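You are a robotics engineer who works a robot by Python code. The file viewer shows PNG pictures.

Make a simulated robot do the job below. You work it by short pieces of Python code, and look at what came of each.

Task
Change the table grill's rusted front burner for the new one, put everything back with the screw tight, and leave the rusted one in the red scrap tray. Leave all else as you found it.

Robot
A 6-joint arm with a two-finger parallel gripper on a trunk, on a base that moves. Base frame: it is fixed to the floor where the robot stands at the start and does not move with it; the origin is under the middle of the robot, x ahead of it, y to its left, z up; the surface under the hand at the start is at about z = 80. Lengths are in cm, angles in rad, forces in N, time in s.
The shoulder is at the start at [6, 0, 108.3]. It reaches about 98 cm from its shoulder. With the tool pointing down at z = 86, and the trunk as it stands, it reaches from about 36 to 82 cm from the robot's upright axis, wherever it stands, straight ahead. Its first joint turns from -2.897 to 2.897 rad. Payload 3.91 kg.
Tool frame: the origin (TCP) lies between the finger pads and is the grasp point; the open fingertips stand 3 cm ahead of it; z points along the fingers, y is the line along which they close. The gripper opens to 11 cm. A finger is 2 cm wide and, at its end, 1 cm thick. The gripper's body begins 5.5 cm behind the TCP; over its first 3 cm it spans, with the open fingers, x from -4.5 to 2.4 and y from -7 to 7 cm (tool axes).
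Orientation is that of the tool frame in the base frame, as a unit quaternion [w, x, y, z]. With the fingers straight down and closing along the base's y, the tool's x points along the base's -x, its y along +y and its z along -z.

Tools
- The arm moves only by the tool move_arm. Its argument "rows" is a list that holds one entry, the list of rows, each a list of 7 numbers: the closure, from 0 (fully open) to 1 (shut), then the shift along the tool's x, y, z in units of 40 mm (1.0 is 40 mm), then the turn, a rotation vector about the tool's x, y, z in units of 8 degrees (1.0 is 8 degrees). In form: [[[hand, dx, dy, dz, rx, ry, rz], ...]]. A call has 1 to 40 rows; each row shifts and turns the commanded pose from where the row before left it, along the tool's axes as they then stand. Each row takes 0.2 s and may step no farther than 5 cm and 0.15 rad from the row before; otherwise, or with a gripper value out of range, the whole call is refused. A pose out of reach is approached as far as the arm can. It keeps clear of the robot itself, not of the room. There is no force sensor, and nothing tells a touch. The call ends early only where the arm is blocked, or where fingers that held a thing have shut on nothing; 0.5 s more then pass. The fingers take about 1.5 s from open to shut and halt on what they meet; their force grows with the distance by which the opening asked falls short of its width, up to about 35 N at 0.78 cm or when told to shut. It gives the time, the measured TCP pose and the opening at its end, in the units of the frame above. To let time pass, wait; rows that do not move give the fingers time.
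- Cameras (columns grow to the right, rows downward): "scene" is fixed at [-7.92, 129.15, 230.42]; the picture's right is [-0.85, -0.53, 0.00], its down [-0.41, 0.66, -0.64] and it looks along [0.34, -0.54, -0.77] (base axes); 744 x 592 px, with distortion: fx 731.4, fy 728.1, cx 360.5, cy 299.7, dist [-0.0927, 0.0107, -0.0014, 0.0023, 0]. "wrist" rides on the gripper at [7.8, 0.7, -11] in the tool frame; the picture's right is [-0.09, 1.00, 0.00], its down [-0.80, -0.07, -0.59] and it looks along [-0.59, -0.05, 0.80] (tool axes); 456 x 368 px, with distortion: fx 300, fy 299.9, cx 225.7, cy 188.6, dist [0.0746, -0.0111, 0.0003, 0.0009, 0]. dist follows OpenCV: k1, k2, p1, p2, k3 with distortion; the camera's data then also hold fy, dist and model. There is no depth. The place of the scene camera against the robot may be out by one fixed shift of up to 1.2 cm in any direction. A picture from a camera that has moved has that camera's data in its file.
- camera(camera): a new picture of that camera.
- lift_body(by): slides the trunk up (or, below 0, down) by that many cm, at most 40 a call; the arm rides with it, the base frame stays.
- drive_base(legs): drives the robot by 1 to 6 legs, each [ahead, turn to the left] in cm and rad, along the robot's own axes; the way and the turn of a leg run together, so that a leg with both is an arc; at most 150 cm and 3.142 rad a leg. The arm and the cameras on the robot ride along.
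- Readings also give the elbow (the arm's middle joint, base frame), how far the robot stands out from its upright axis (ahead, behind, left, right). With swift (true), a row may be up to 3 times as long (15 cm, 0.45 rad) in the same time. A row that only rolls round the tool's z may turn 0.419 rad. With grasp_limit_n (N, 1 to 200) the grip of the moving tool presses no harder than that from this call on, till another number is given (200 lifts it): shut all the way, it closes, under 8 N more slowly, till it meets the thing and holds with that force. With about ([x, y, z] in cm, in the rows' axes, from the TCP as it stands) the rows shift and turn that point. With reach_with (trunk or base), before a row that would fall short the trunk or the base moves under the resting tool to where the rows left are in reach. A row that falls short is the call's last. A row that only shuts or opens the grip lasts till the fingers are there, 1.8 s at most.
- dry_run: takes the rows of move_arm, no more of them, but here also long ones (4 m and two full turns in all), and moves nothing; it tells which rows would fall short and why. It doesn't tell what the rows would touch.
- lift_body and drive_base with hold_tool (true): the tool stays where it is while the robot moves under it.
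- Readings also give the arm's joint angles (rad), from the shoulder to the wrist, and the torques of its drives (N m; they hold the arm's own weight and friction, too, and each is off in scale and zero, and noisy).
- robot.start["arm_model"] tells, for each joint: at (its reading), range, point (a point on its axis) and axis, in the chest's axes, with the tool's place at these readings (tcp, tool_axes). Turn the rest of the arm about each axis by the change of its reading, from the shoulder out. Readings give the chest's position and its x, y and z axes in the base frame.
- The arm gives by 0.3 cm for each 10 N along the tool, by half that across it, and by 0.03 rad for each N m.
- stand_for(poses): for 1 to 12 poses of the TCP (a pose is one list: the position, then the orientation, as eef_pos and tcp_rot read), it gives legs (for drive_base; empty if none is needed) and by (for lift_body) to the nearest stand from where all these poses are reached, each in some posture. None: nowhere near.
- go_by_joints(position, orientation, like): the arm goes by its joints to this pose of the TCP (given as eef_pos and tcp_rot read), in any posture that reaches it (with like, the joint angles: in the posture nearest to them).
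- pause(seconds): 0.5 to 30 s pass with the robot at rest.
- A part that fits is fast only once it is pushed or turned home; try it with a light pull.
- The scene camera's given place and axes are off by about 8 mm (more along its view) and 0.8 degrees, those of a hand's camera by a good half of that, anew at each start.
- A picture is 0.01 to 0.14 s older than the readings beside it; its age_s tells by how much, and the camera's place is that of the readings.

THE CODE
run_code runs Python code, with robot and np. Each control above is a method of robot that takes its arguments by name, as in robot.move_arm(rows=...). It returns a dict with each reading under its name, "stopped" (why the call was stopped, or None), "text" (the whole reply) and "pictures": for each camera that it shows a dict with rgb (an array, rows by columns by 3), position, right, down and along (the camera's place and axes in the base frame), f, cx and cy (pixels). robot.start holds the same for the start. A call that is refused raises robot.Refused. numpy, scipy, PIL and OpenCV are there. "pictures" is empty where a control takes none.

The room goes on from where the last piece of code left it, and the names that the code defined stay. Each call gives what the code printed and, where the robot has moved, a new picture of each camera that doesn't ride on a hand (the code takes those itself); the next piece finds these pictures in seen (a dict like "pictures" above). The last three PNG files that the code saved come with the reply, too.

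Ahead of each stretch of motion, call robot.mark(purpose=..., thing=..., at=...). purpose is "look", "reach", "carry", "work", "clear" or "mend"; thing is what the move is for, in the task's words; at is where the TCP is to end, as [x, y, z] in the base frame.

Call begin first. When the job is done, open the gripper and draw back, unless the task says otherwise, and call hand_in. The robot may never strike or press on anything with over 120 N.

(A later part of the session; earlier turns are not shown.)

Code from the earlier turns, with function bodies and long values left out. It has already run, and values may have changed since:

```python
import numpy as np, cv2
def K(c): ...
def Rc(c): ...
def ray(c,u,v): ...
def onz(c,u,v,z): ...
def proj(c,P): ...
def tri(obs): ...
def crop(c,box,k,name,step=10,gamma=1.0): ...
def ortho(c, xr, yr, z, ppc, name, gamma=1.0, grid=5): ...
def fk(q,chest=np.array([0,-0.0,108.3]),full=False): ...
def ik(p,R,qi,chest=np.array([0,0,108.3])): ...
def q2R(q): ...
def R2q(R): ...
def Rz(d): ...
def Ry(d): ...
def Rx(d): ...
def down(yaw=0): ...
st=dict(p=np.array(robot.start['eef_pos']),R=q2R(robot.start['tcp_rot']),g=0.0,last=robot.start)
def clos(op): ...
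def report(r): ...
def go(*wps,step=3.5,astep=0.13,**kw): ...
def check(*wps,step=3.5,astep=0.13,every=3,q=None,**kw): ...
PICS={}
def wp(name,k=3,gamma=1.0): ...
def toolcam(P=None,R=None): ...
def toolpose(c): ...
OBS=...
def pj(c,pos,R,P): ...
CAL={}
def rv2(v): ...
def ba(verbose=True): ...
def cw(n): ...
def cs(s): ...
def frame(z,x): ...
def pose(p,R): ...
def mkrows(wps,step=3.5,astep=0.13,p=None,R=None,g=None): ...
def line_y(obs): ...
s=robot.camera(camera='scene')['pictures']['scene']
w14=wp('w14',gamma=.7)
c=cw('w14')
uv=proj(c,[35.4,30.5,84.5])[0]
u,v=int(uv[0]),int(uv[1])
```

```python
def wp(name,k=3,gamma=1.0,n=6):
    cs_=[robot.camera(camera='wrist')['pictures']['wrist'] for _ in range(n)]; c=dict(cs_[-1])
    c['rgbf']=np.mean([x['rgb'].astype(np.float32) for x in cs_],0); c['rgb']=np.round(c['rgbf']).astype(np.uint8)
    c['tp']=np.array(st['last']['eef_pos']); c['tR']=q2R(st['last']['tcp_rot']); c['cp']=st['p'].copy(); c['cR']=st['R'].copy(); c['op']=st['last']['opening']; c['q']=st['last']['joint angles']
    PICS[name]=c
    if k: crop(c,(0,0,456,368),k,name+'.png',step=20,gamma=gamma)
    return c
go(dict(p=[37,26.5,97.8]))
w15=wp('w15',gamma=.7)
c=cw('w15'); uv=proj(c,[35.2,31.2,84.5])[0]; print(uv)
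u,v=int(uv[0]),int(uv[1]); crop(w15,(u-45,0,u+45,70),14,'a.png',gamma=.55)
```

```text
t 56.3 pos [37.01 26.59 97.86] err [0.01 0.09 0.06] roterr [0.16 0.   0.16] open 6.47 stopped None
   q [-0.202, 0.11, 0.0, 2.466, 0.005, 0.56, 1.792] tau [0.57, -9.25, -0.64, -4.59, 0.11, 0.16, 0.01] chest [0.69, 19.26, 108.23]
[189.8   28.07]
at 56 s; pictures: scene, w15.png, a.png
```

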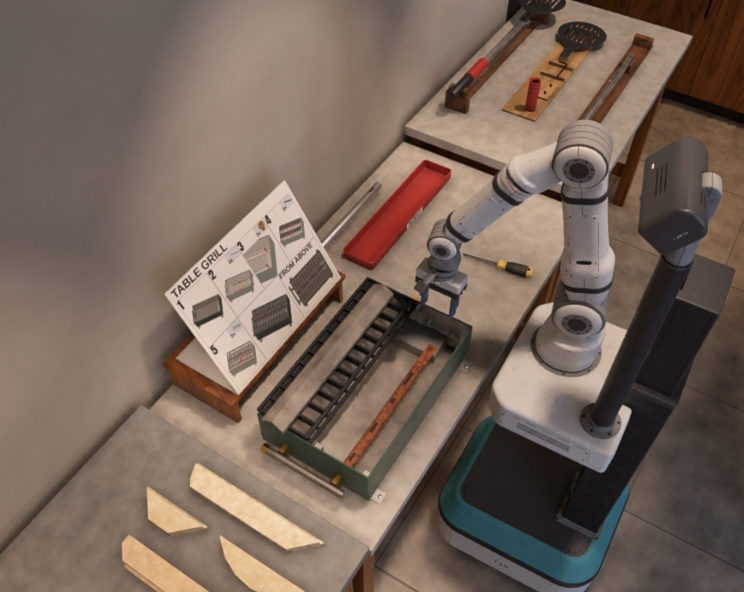

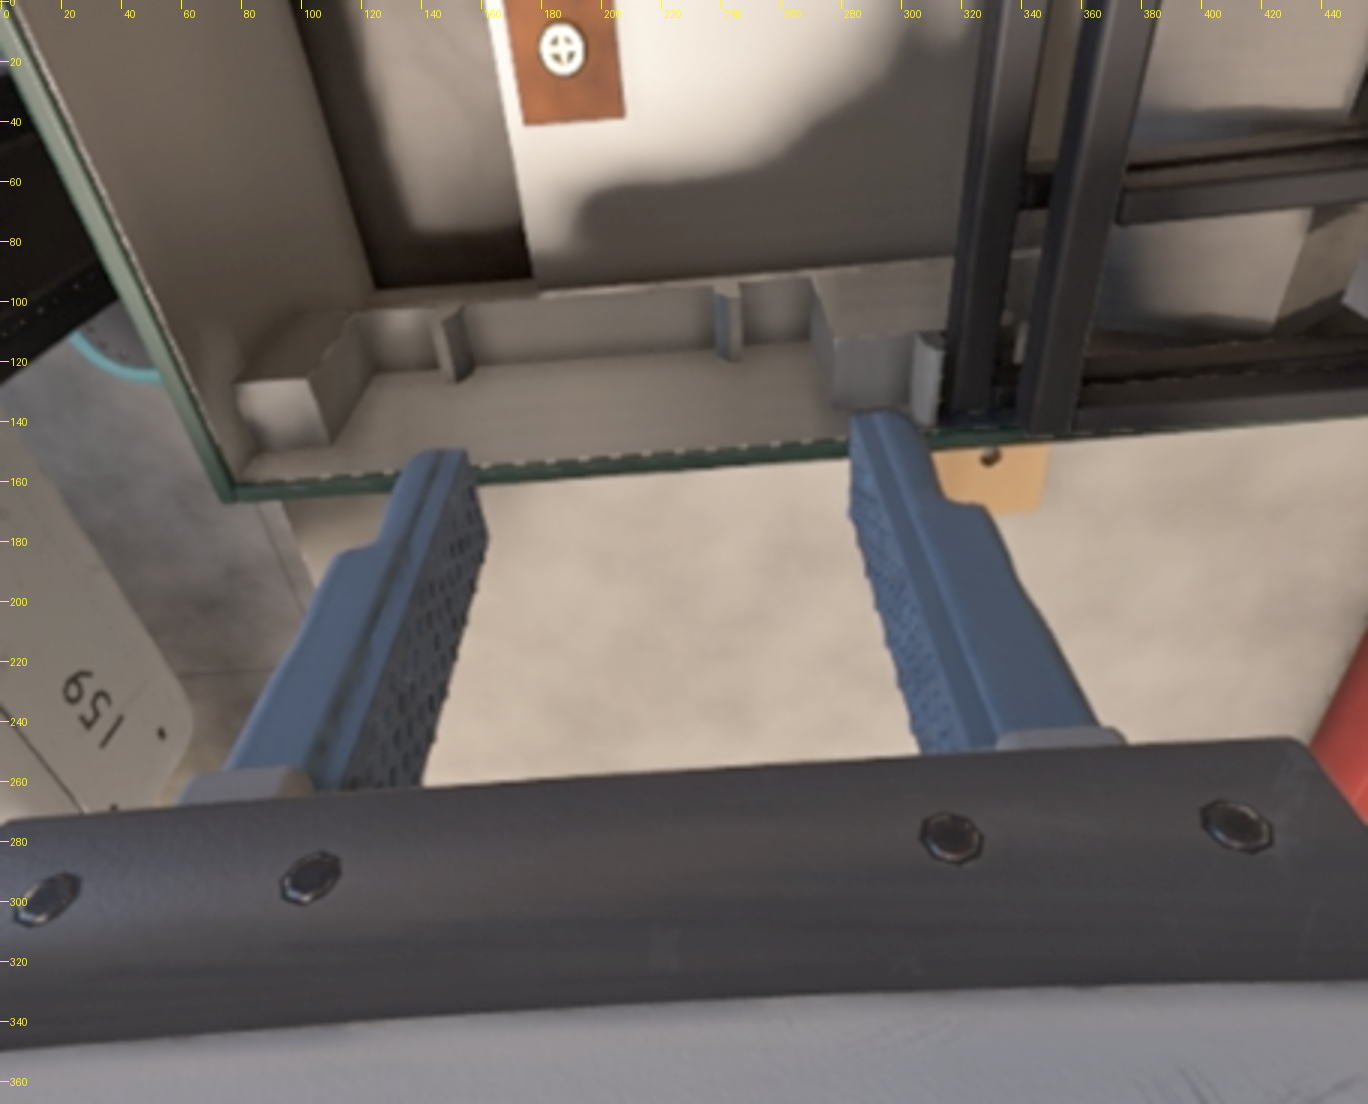

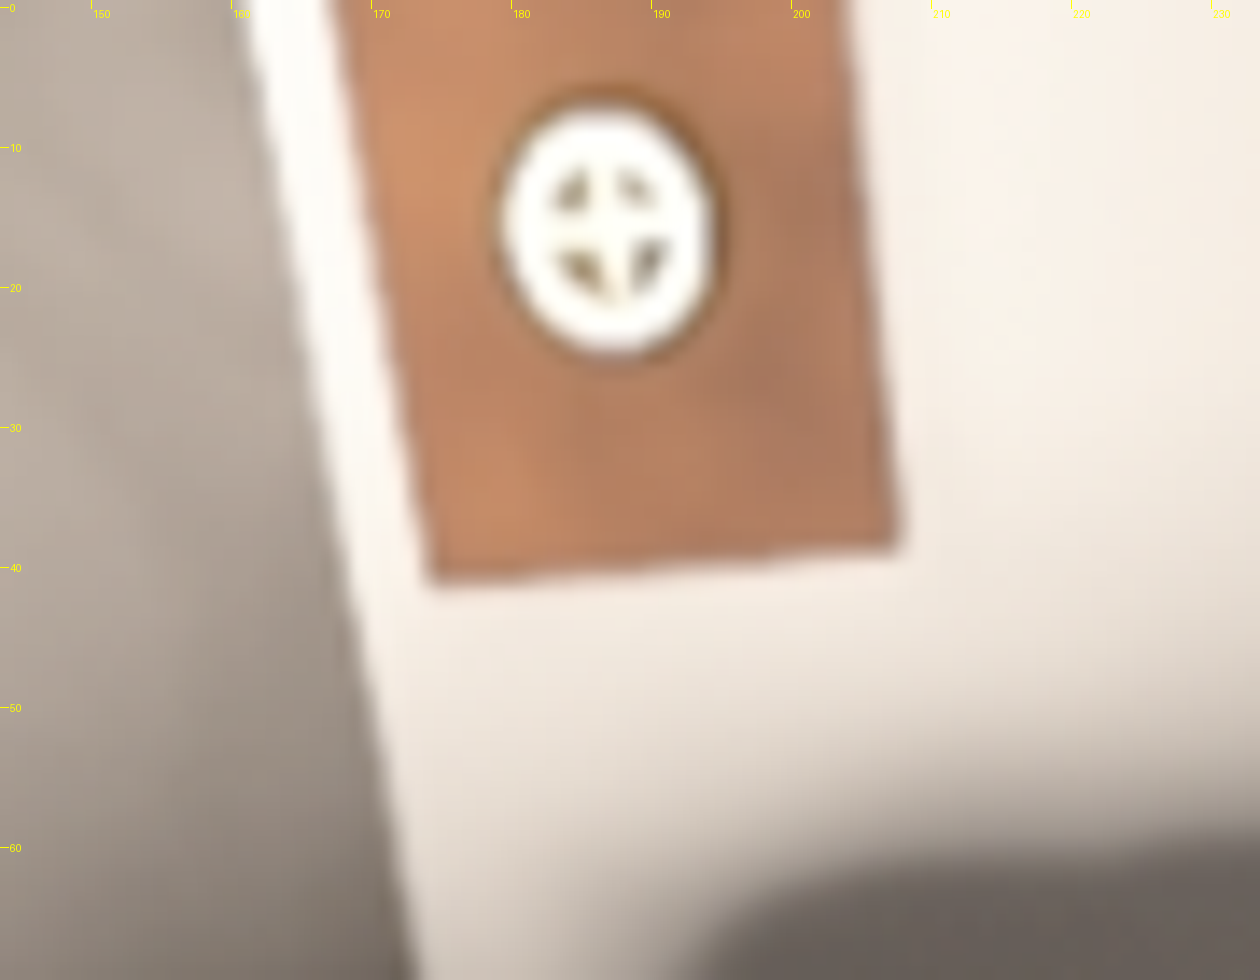

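```python
OBS['screw']=[('w14',214.6,156.2),('w15',186.9,15.7),('S',429.7,348.7)]
OBS['tab1']=[('w14',203.3,169.7),('w15',173.8,41.5),('S',436.3,347.5)]
OBS['tab2']=[('w14',229.3,167.7),('w15',208.1,38.9),('S',429,343.5)]
OBS['hole'].append(('w15',329.7,151.8)); OBS['bc1'].append(('w15',346,169.5))
OBS['gfr']=[('w15',73.5,167.2),('S',472.2,325.7)]
OBS['pinc']+=[('w14',283.3,237.2),('w15',276.7,112.3)]
OBS['flp']=[('w14',153.5,245.3),('w15',102,125.7)]
OBS['g1']=[('w14',258.3,215.8),('w15',244,98.5)]
OBS['g2']=[('w14',181.7,221.3),('w15',145.3,106.3)]
del OBS['tg']
ba(); print(CAL['SD']['screw'])
c=cw('w14')
for n,(u,v,z) in dict(tabstart=(222.5,97,84),tubeend=(208,106,85),port=(205,82.5,85.1),shelfedge=(260,139,83.8),tubeL=(178,10,84),tubeR=(217.3,10,84)).items(): print(n,onz(c,u,v,z))
ortho(cw('w15'),(32,38),(28,34),CAL['X']['screw'][2],150,'o.png',grid=1)
```

```text
div [42.29 27.57 92.54] [0.1 0.2 0.4]
pinc [40.49 27.51 91.45] [0.4 0.2 0.3 0.2]
bar1 [41.16 30.17 92.54] [0.1 0.1]
endb [41.17 26.46 92.48] [0.1 0.1]
hole [47.77 17.87 80.43] [0.2 0.2 0.1]
bc1 [49.78 15.4  80.45] [0.4 0.3 0.3 0.4]
bc2 [45.66 15.5  80.65] [0.  0.1]
sdtip [45.29 -5.4  80.12] [0.2 0.2 0.4]
gbr [56.71 25.53 92.76] [0.1 0.2]
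lab1 [63.57 -5.27 82.49] [0. 0.]
lab2 [63.48 -5.33 80.42] [0.3 0.4]
ledge_br [54.93 27.18 91.51] [0.2 0.4]
leg [65.02 26.38 79.59] [0.2 0.5]
slot [ 80.51 -13.23  82.01] [0. 0.]
screw [35.35 32.15 85.8 ] [0.1 0.  0.2]
tab1 [34.17 30.71 85.56] [0.2 0.1 0.7]
tab2 [36.52 30.64 85.44] [0.2 0.2 0.5]
gfr [28.03 25.64 92.84] [0. 0.]
flp [29.95 27.54 91.41] [0.4 0.3]
g1 [38.71 27.49 88.69] [0.4 0.3]
g2 [32.01 27.55 88.77] [0.2 0.2]
fing [ 0.27  0.32  0.64 -0.04 -0.1  -0.   -1.4   0.08 -0.01  0.45  0.74  0.17
 -0.77 -0.95  0.33  0.02]
wrist [ 0.38  0.23  0.37 -0.25 -0.28  0.07] +- [0.04 0.04 0.07 0.13 0.16 0.11] scene [ 0.53 -0.81 -0.36  0.16 -0.54  0.63] finger [0.93 2.94]
[0.06 0.07 0.17]
tabstart [36.44 36.6  84.  ]
tubeend [35.25 36.33 85.  ]
port [35.25 38.2  85.1 ]
shelfedge [39.47 32.4  83.8 ]
tubeL [33.93 42.83 84.  ]
tubeR [36.63 42.61 84.  ]
at 56 s; pictures: o.png
```

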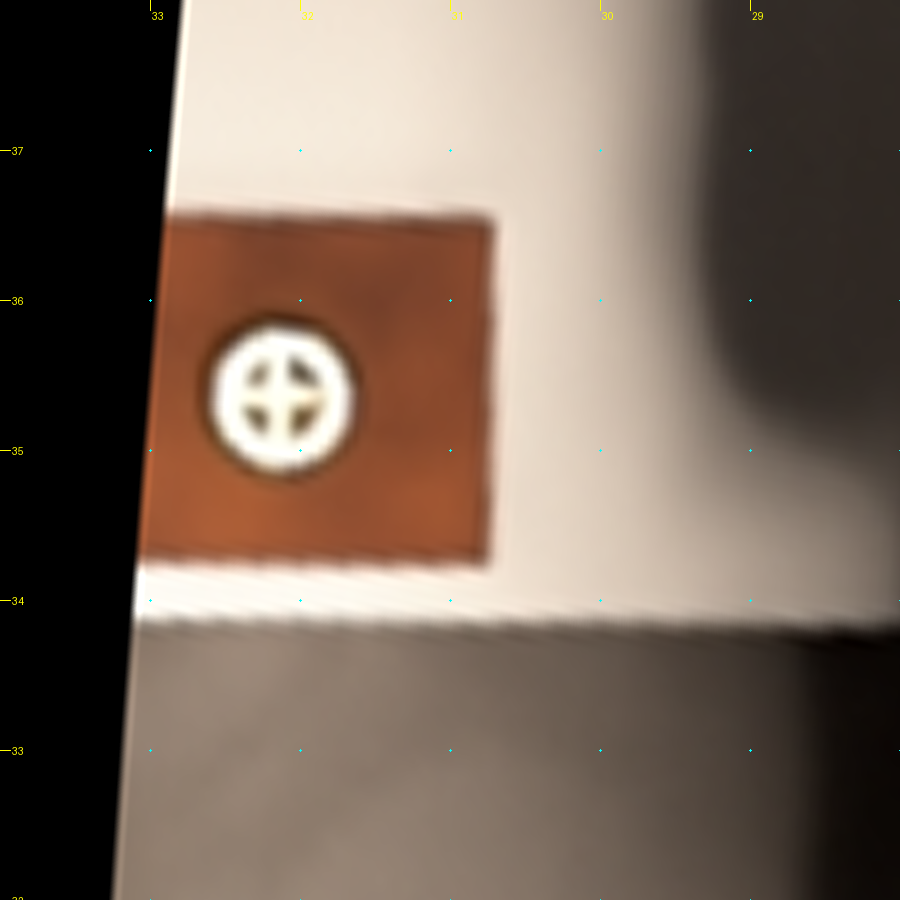

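```python
wps=[dict(p=[39,13,98.5],R=down(-102)),dict(p=[32,-4,95],R=down(-115),g=clos(5.6))]
check(*wps); print(robot.dry_run(rows=[mkrows(wps)[0]])['text'])
go(*wps)
w16=wp('w16',gamma=.7)
ortho(cw('w16'),(18,48),(-16,2),81.2,45,'o.png',gamma=.6,grid=2)
```

```text
0 [37.17 25.33 97.86] [-0.2   0.11  0.    2.47  0.    0.56  1.79] 
3 [38.51 16.33 98.33] [ 0.09  0.11  0.    2.44 -0.    0.59  1.64] 
6 [36.65  7.29 97.32] [ 0.38  0.15  0.    2.44 -0.    0.56  1.48] 
9 [33.12 -1.29 95.56] [ 0.66  0.21  0.    2.42 -0.    0.51  1.31] 
11 [32. -4. 95.] [ 0.74  0.24  0.    2.4  -0.    0.5   1.26] 
every row is in reach
t 59.2 pos [32.26 -3.73 94.98] err [ 0.26  0.27 -0.02] roterr [ 0.03 -0.25  0.09] open 5.65 stopped None
   q [0.766, 0.243, 0.0, 2.396, 0.009, 0.499, 1.258] tau [0.3, -12.36, -0.6, -3.85, 0.12, -0.05, 0.04] chest [0.69, 19.27, 108.23]
at 59 s; pictures: scene, w16.png, o.png
```

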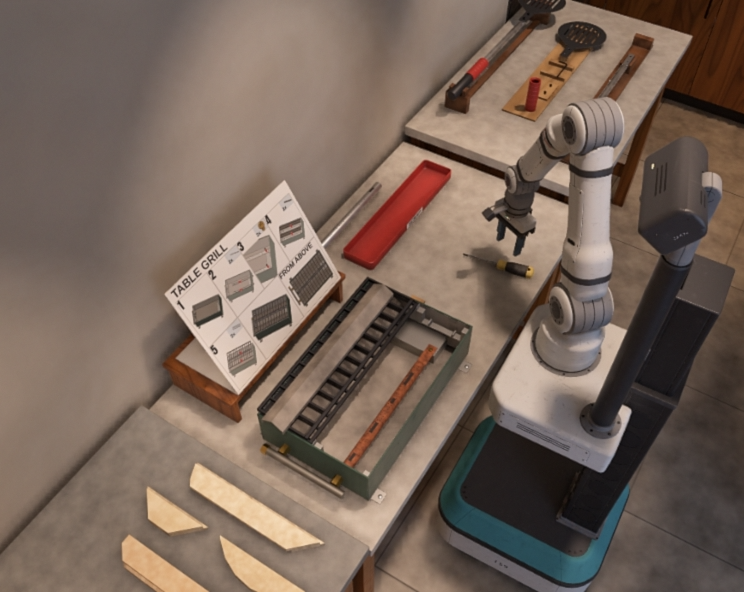

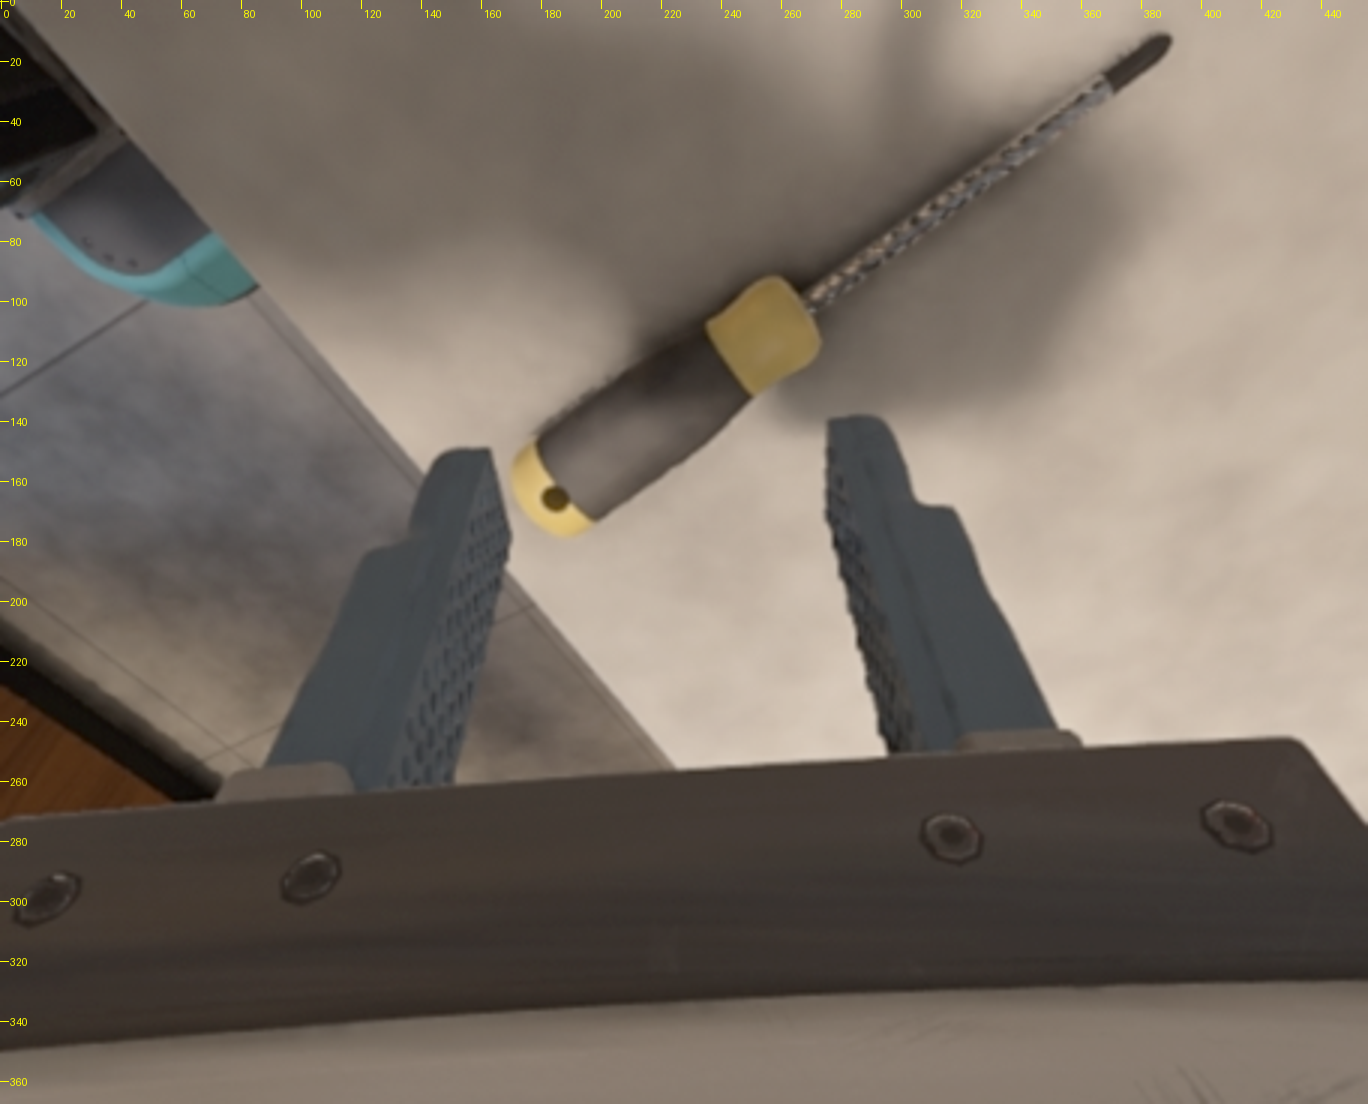

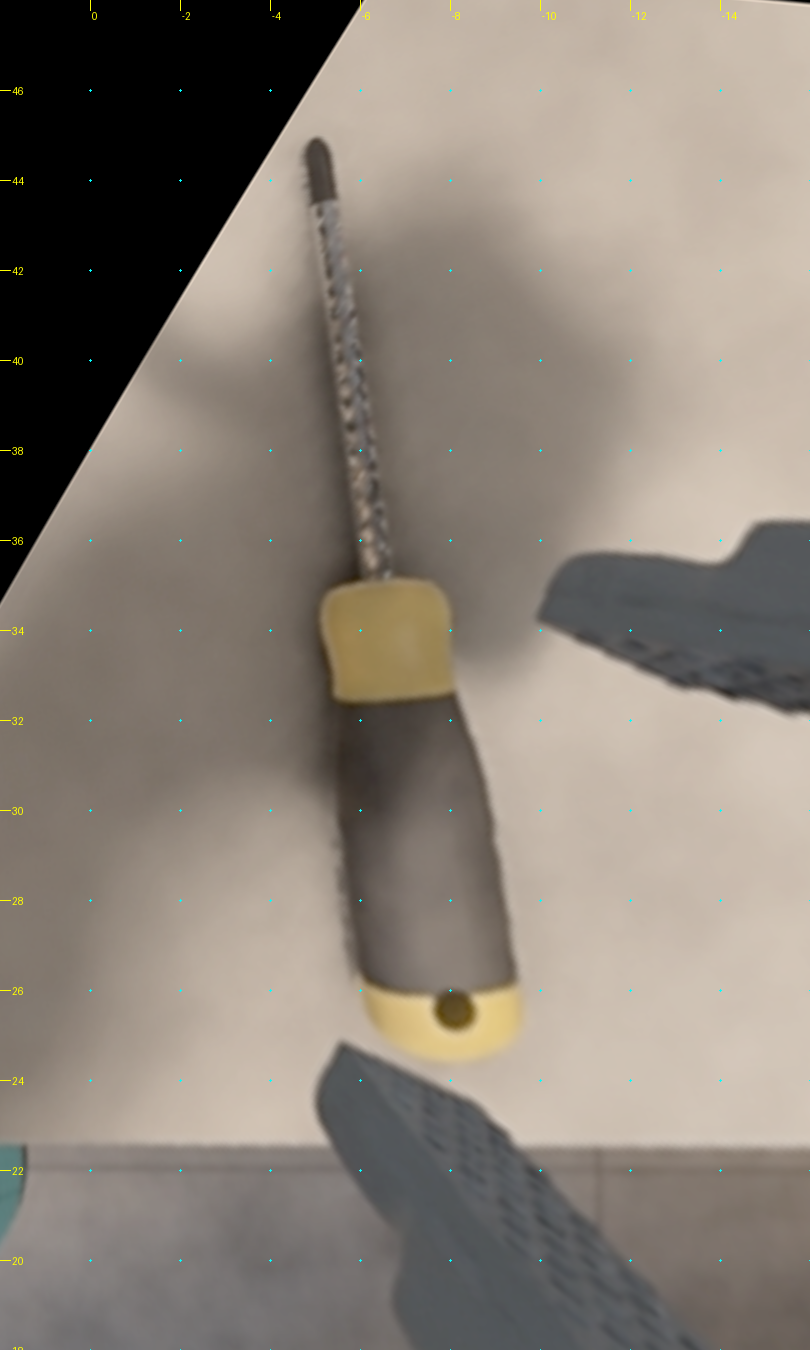

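```python
OBS['sdtip'].append(('w16',389.8,11.7))
ba(False); print(CAL['X']['sdtip'],CAL['X']['screw'])
def plane(c,a,b):
    n=np.cross(ray(c,*a),ray(c,*b)); n/=np.linalg.norm(n); return n,n@c['position']
def line3(obs,xs,ax=0):
    P=[plane(*o) for o in obs]; out=[]
    for x in xs:
        e=np.zeros(3);e[ax]=100
        out.append(np.linalg.lstsq(np.array([p[0] for p in P]+[e]),np.array([p[1] for p in P]+[100*x]),rcond=None)[0])
    return np.array(out)
c=cw('w16')
print(line3([(cw('w1'),(12,44),(63.5,122.5)),(c,(270,100.3),(389,12.5))],[26,30,35,45]))
print('edge',onz(c,87,95,79.6),onz(c,225,256,79.6),onz(c,10,8,79.6))
print('handle',onz(c,188,159.5,81.3),onz(c,243,119,80.95), onz(c,178,146,81.3),onz(c,198,173,81.3))
def sdR(yaw,pitch): return frame(Rz(yaw)@Ry(pitch)@np.array([1,0,0.]),Rz(yaw)@Ry(pitch)@np.array([0,0,1.]))
wps=[dict(p=[25,-11,92],R=sdR(25,50)),dict(p=[19.5,-8.8,83.5],R=sdR(7,8))]
check(*wps,every=2); print(robot.dry_run(rows=[mkrows(wps+[dict(p=[26,-7.8,81.3],R=sdR(7,3.5))])[0]])['text'])
```

```text
wrist [ 0.39  0.21  0.38 -0.29 -0.33  0.05] +- [0.04 0.04 0.07 0.1  0.12 0.1 ] scene [ 0.49 -0.86 -0.37  0.17 -0.56  0.65] finger [0.93 2.94]
[45.31 -5.36 80.14] [35.36 32.15 85.81]
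[[26.   -7.54 81.76]
 [30.   -7.1  81.4 ]
 [35.   -6.55 80.96]
 [45.   -5.45 80.06]]
edge [21.71  1.23 79.6 ] [ 21.52 -22.85  79.6 ] [21.68  8.35 79.6 ]
handle [26.26 -7.65 81.3 ] [32.58 -6.83 80.95] [26.28 -6.01 81.3 ] [26.24 -9.4  81.3 ]
0 [31.7  -4.3  94.87] [0.77 0.25 0.   2.4  0.06 0.5  1.2 ] 
2 [30.22 -5.78 94.24] [0.92 0.27 0.   2.4  0.38 0.51 0.92] 
4 [28.48 -7.52 93.49] [1.09 0.32 0.   2.4  0.68 0.58 0.65] 
6 [26.74 -9.26 92.75] [1.25 0.4  0.   2.38 0.89 0.69 0.48] 
8 [ 25. -11.  92.] [1.39 0.48 0.   2.36 1.02 0.82 0.4 ] 
10 [ 23.42 -10.37  89.55] [1.53 0.63 0.   2.39 1.2  0.95 0.12] 
12 [21.83 -9.73 87.11] [ 1.65  0.81  0.    2.38  1.27  1.11 -0.08] 
14 [20.25 -9.1  84.66] [ 1.76  1.    0.    2.34  1.27  1.27 -0.21] 
16 [19.5 -8.8 83.5] [ 1.81  1.1   0.    2.3   1.26  1.34 -0.25] 
every row is in reach
at 59 s; pictures: scene
```

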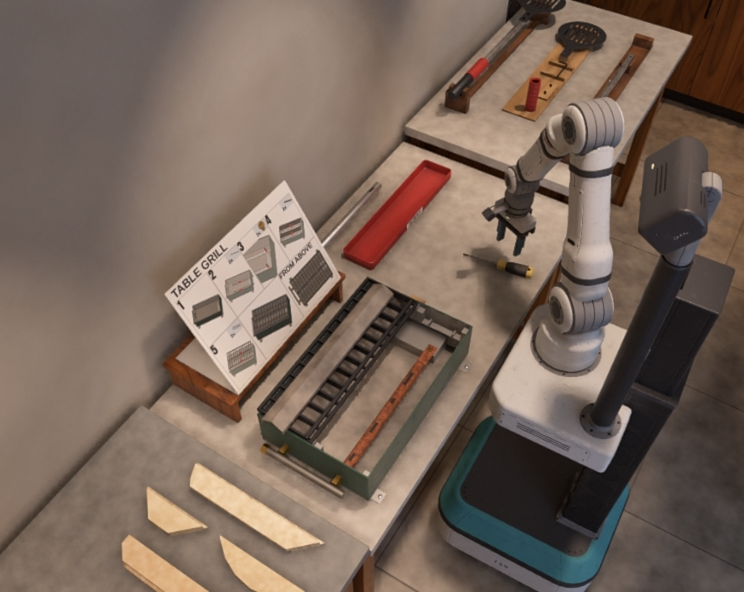

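```python
go(dict(p=[26,-9.5,91],R=sdR(24,48)),dict(p=[22.5,-8.15,83.6],R=sdR(6.8,8)),astep=.14)
w17=wp('w17',gamma=.7); c=cw('w17')
ortho(c,(18,48),(-16,2),81.3,45,'o.png',gamma=.6,grid=2)
```

```text
t 62.8 pos [22.64 -8.12 83.34] err [ 0.14  0.03 -0.26] roterr [-0.07 -0.04  0.28] open 5.65 stopped None
   q [1.737, 1.107, 0.0, 2.332, 1.361, 1.36, -0.293] tau [0.91, -18.19, -0.74, 3.07, -0.29, 1.23, -0.03] chest [0.69, 19.25, 108.23]
at 63 s; pictures: scene, w17.png, o.png
```

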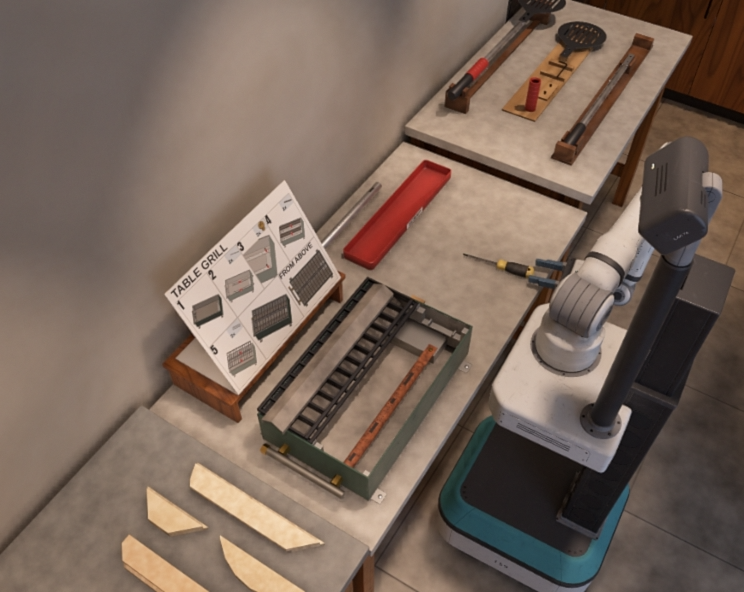

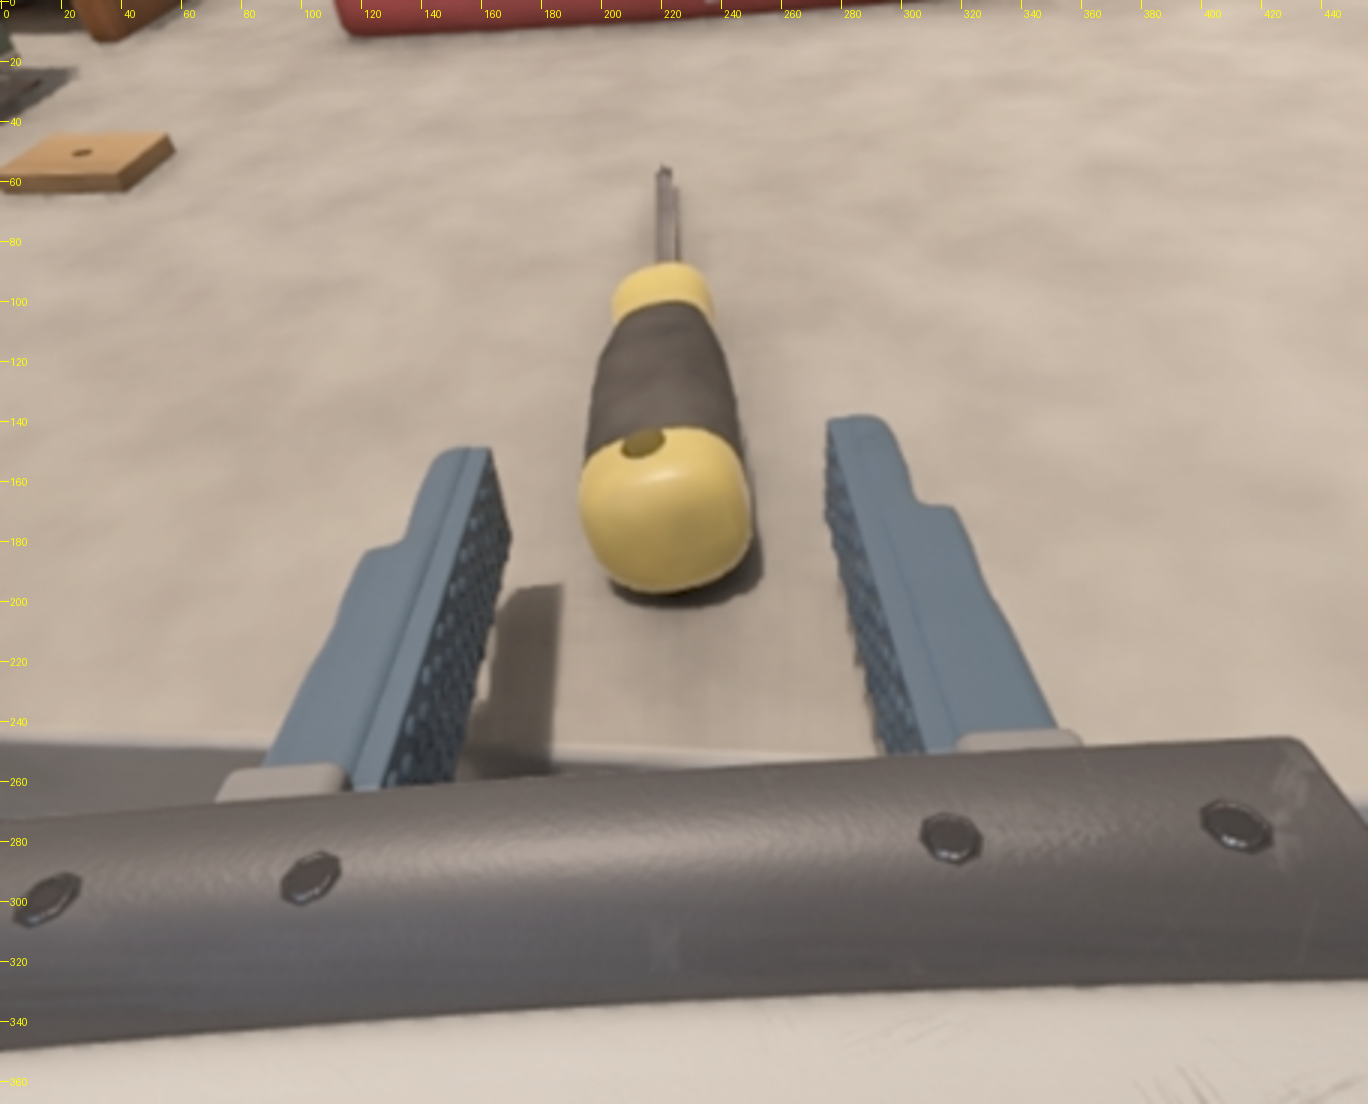

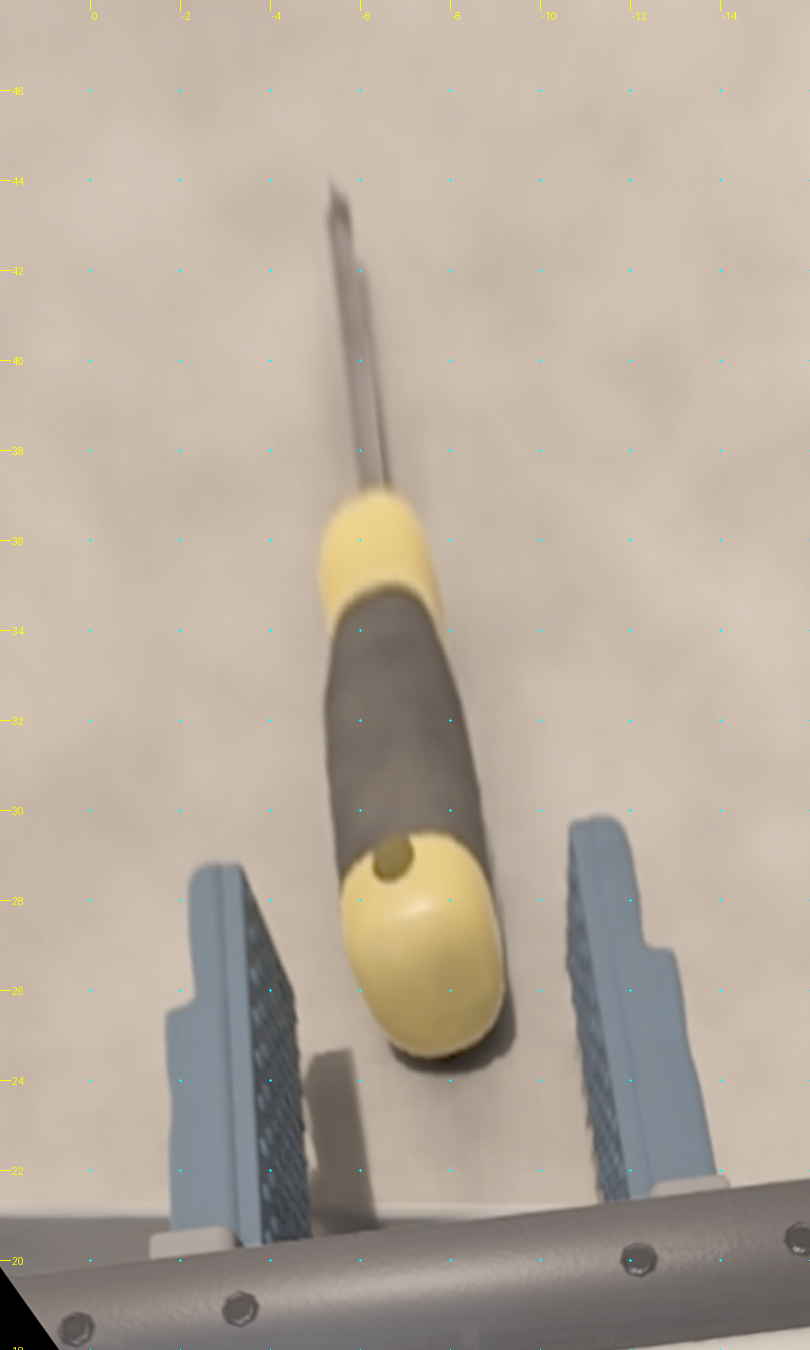

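```python
crop(w17,(0,30,80,80),14,'a.png',gamma=.9); crop(w17,(200,45,245,95),18,'b.png',gamma=1,step=5); crop(w16,(355,0,405,45),18,'c.png',gamma=.5,step=5)
OBS['hole'].append(('w17',26.9,50.4)); OBS['bc1'].append(('w17',55.5,44.2)); OBS['bc2'].append(('w17',39.5,57.5))
OBS['hang']=[('w16',184.6,165.7),('w17',213.7,146.8)]
OBS['sdtip'].append(('w17',220.8,56.8))
ba()
print(line3([(cw('w1'),(12,44),(63.5,122.5)),(cw('w16'),(270,100.3),(389,12.5)),(cw('w17'),(221,60),(221.5,86))],[26,30,35,45]))
print(line3([(cw('w16'),(188,159.5),(389,12.5)),(cw('w17'),(221,60),(221.3,168))],[26,30,35,45]))
print('edge',line_y([('w16',170,192),('w17',175,253)]))
```

```text
div [42.33 27.57 92.66] [0.1 0.2 0.4]
pinc [40.52 27.5  91.57] [0.4 0.3 0.3 0.3]
bar1 [41.19 30.17 92.66] [0.1 0.1]
endb [41.21 26.46 92.59] [0.1 0.1]
hole [47.78 17.91 80.74] [0.2 0.3 0.2 0.2]
bc1 [49.79 15.46 80.71] [0.4 0.5 0.3 0.4 0.2]
bc2 [45.86 15.41 80.64] [0.8 0.3 0.7]
sdtip [45.3  -5.26 80.42] [0.5 0.1 0.3 0.2 0.6]
gbr [56.77 25.55 92.91] [0.1 0.3]
lab1 [63.53 -5.14 82.8 ] [0. 0.]
lab2 [63.44 -5.2  80.74] [0.3 0.4]
ledge_br [54.98 27.2  91.66] [0.2 0.4]
leg [65.1  26.43 79.75] [0.3 0.6]
slot [ 80.53 -13.08  82.25] [0.1 0.1]
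screw [35.38 32.12 85.9 ] [0.1 0.  0.3]
tab1 [34.2  30.68 85.66] [0.2 0.1 0.8]
tab2 [36.55 30.62 85.55] [0.2 0.2 0.4]
gfr [28.07 25.64 92.98] [0. 0.]
flp [29.98 27.53 91.52] [0.4 0.3]
g1 [38.74 27.48 88.82] [0.5 0.3]
g2 [32.05 27.53 88.88] [0.2 0.2]
hang [26.41 -7.26 83.12] [0.1 0.1]
fing [ 0.26  0.1   0.65 -0.18 -0.41  0.01 -1.83  0.09 -0.    0.24  0.76  0.04
 -0.32 -0.67  0.11 -0.19]
wrist [ 0.43  0.19  0.28 -0.34 -0.45 -0.01] +- [0.03 0.03 0.08 0.08 0.11 0.09] scene [ 0.4  -0.85 -0.23  0.16 -0.57  0.69] finger [0.94 2.85]
[[26.   -7.69 81.63]
 [30.   -7.18 81.39]
 [35.   -6.54 81.1 ]
 [45.   -5.27 80.51]]
[[26.   -7.6  81.67]
 [30.   -7.11 81.44]
 [35.   -6.49 81.15]
 [45.   -5.27 80.57]]
edge (array([21.69, 79.85]), array([0., 0.]))
at 63 s; pictures: a.png, b.png, c.png
```

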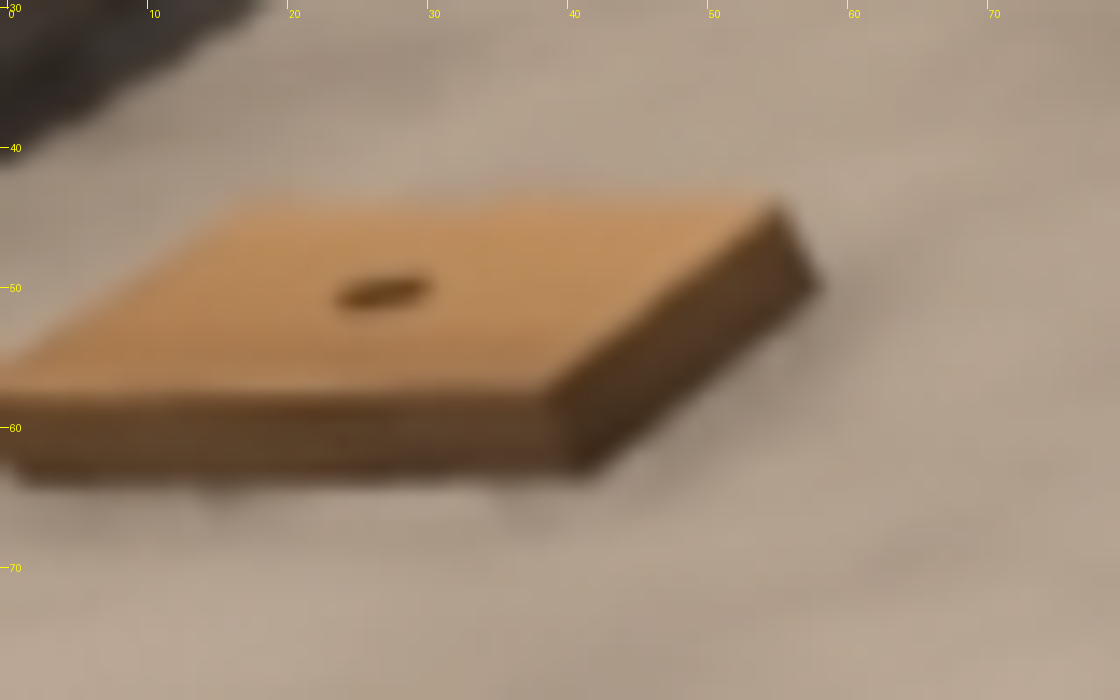

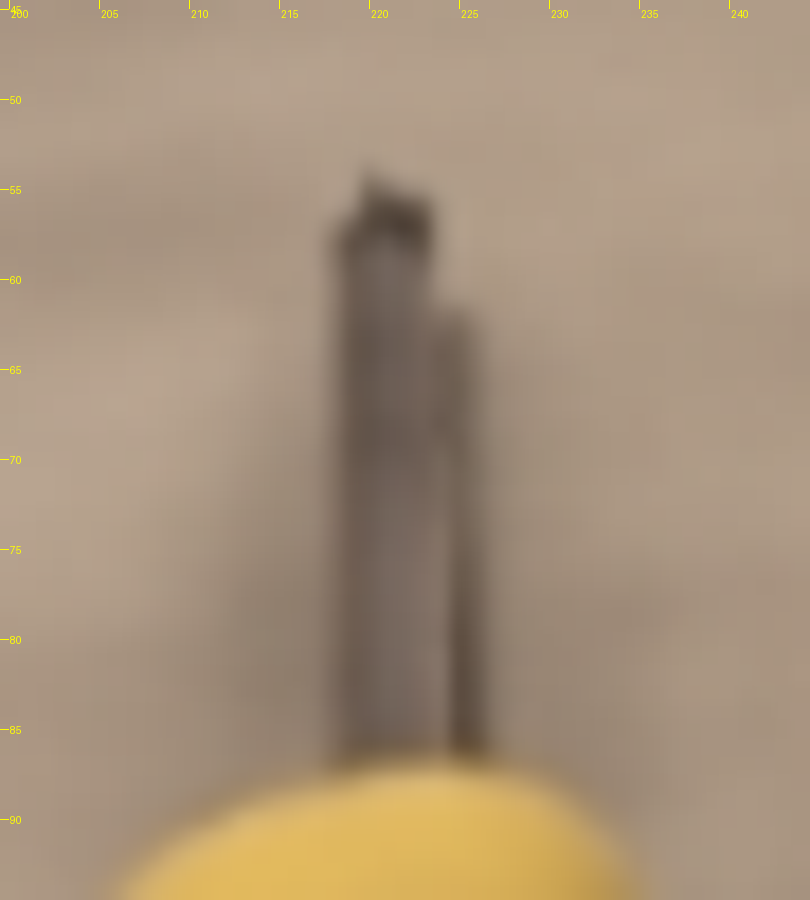

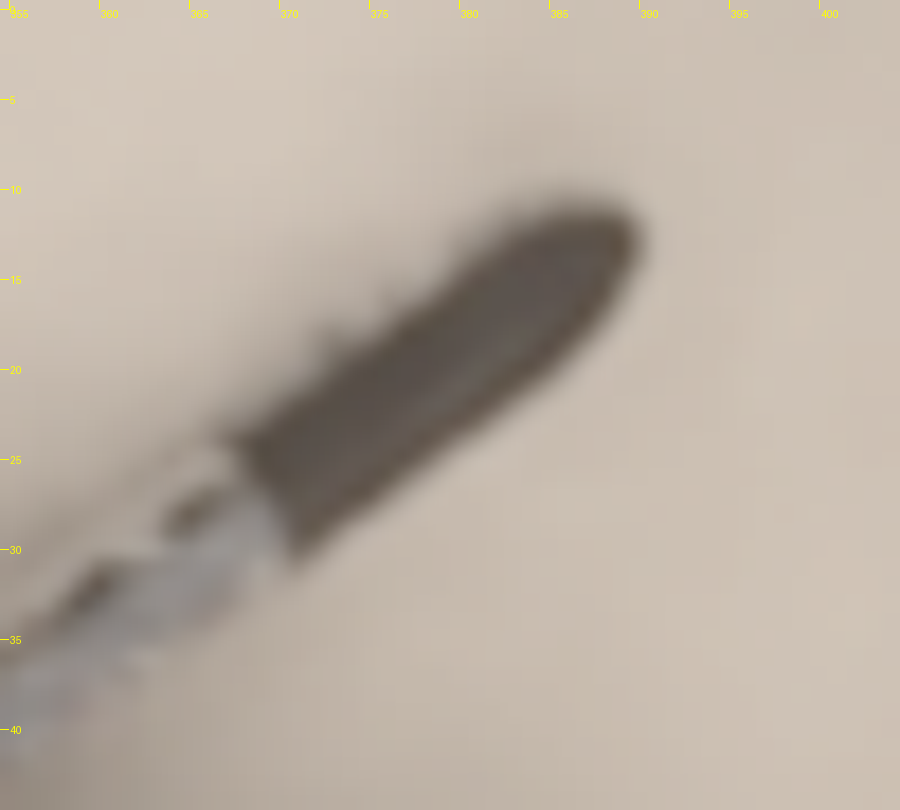

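```python
OBS['bc2'][-1]=('w17',38.5,57.5)
go(dict(p=[24,-7.95,82.0],R=sdR(7.0,3.5),step=1.2),dict(p=[26.1,-7.68,81.72],g=clos(4.6),step=1.0))
w18=wp('w18',gamma=.8); c=cw('w18')
def intool(c,P): return (np.atleast_2d(P)-c['ep'])@c['eR']
print(intool(c,[[26,-7.66,81.62],[45.3,-5.25,80.45]]))
def TCam(): return toolcam(CAL['pw'],CAL['Rw'])
print(proj(TCam(),[[0,0,19.3],[0,0,9.2],[0,0,0]]))
crop(w18,(195,30,245,90),16,'a.png',step=5)
```

```text
t 64.6 pos [26.35 -7.78 81.66] err [ 0.25 -0.1  -0.06] roterr [-0.08 -0.34  0.3 ] open 4.63 stopped None
   q [1.62, 1.211, 0.0, 2.281, 1.452, 1.468, -0.351] tau [0.89, -19.85, -0.52, 3.08, -0.26, 1.24, 0.06] chest [0.68, 19.24, 108.23]
[[-0.07 -0.09 -0.38]
 [-0.16 -0.02 19.11]]
[[221.31  69.65]
 [220.83 111.97]
 [219.88 193.03]]
at 65 s; pictures: scene, w18.png, a.png
```

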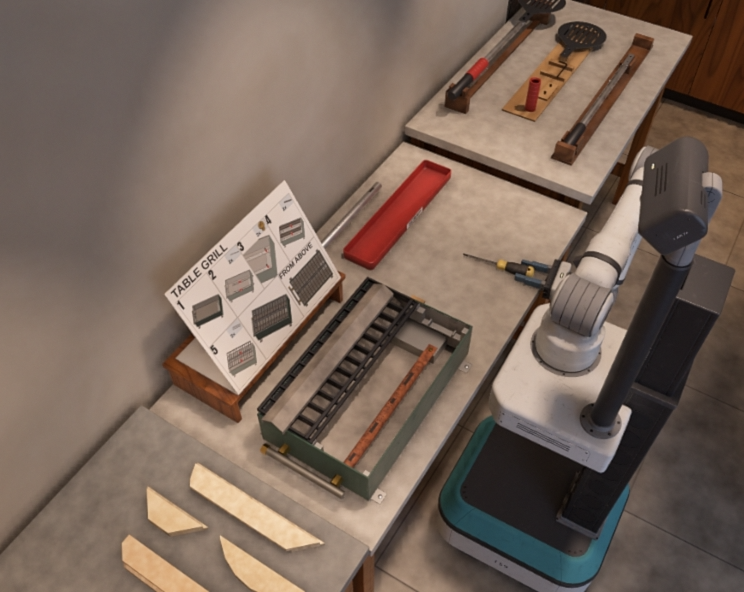

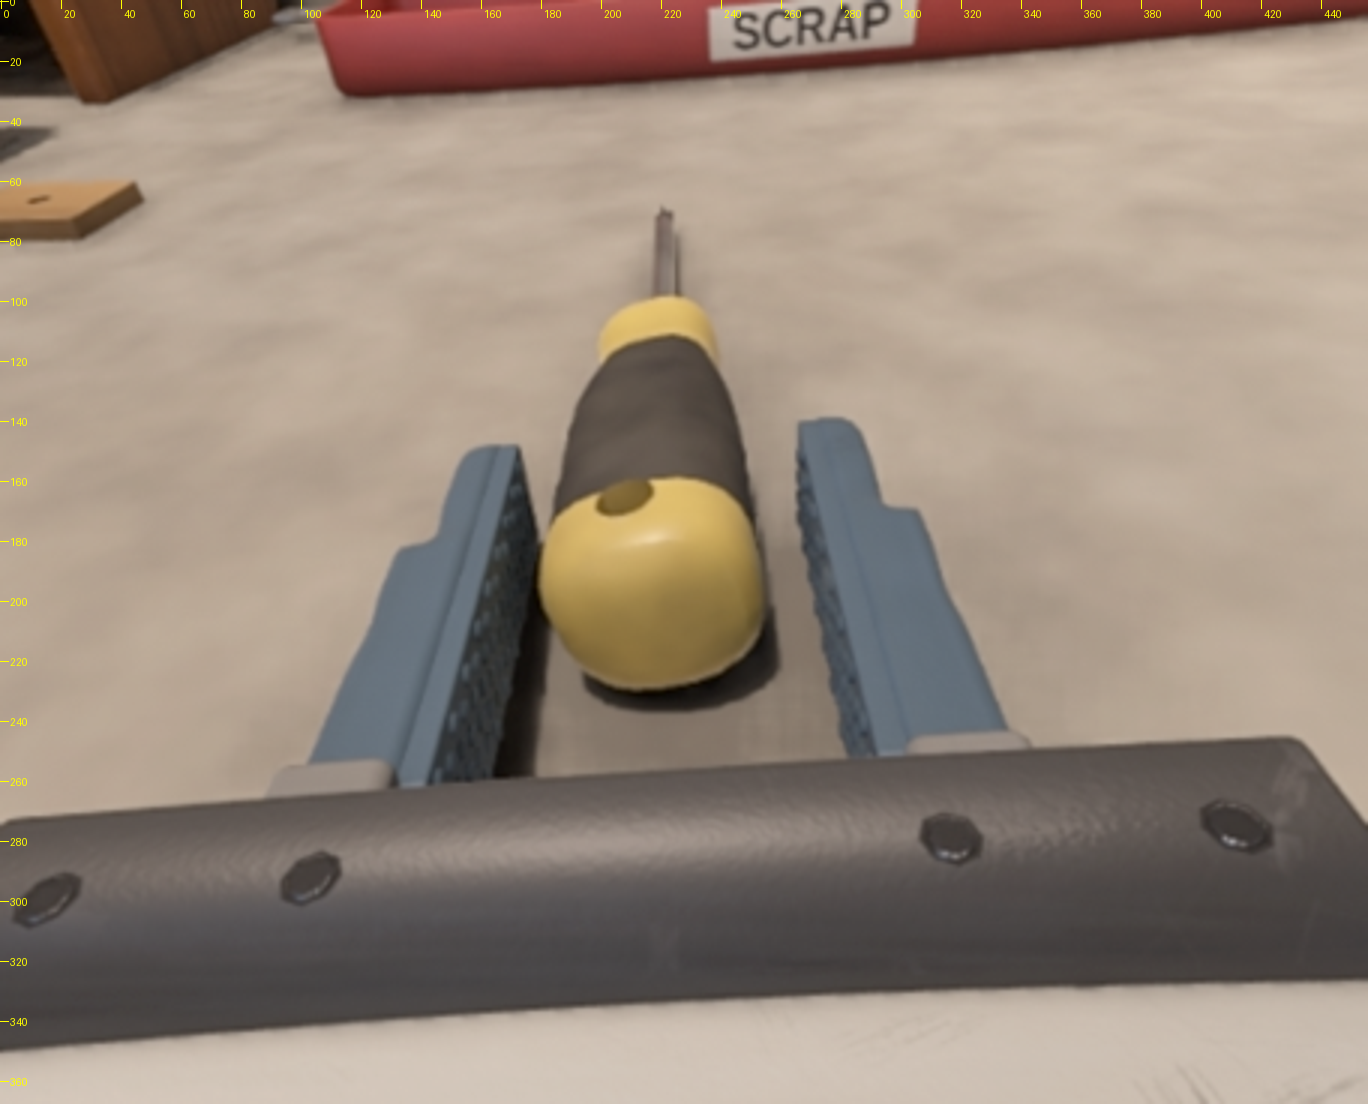

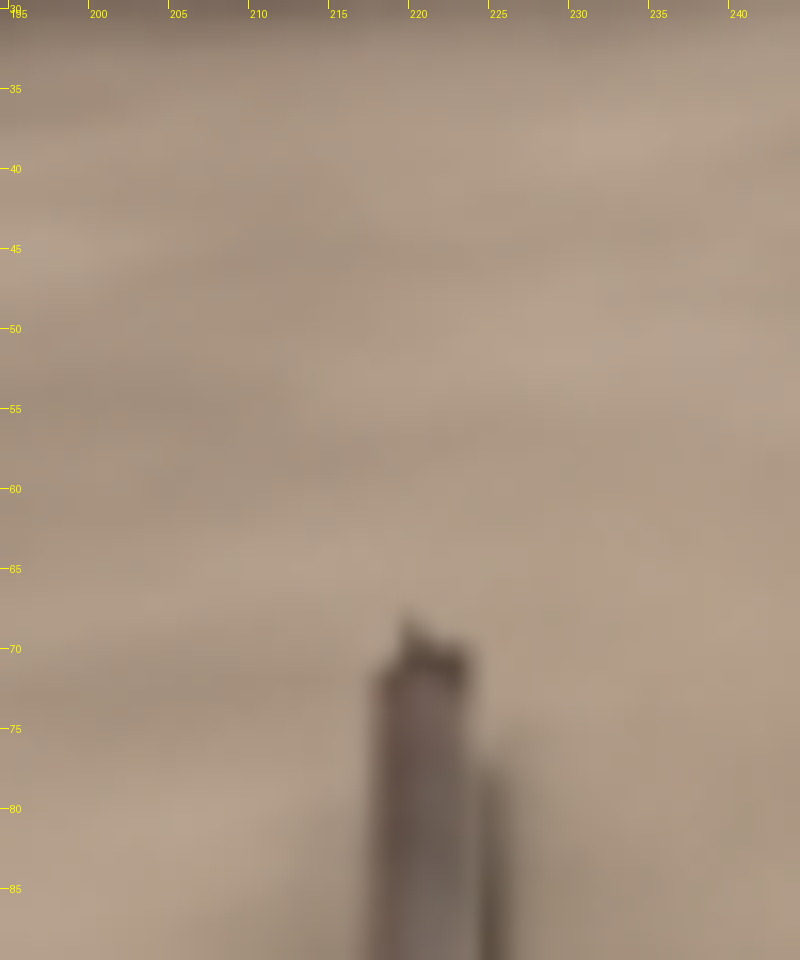

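```python
go(dict(p=st['p']+[0,0.1,-0.06],g=clos(3.9),ein=False,eout=False),dict(g=1.0),grasp_limit_n=200)
SD_POSE=(st['p'].copy(),st['R'].copy(),st['last'])
w19=wp('w19',gamma=.8)
robot.mark(purpose='carry',thing='screwdriver',at=[35.4,32.1,105.5])
go(dict(p=[25.8,-7.7,88],R=sdR(7,8)),step=2.5)
w20=wp('w20',gamma=.8); crop(w20,(195,30,245,90),16,'a.png',step=5)
```

```text
t 65.5 pos [26.33 -7.63 81.58] err [ 0.23 -0.05 -0.08] roterr [-0.08 -0.5   0.14] open 3.24 stopped None
   q [1.621, 1.211, 0.0, 2.281, 1.45, 1.468, -0.353] tau [0.96, -18.57, -0.46, 3.58, -0.31, 1.01, -0.05] chest [0.68, 19.24, 108.23]
t 67.0 pos [25.97 -7.83 87.92] err [ 0.17 -0.13 -0.08] roterr [ 0.03 -0.04  0.31] open 3.24 stopped None
   q [1.63, 0.977, 0.0, 2.417, 1.452, 1.398, -0.253] tau [0.5, -18.88, -0.52, 2.77, -0.17, 1.53, -0.05] chest [0.69, 19.23, 108.22]
at 67 s; pictures: scene, w19.png, w20.png, a.png
```

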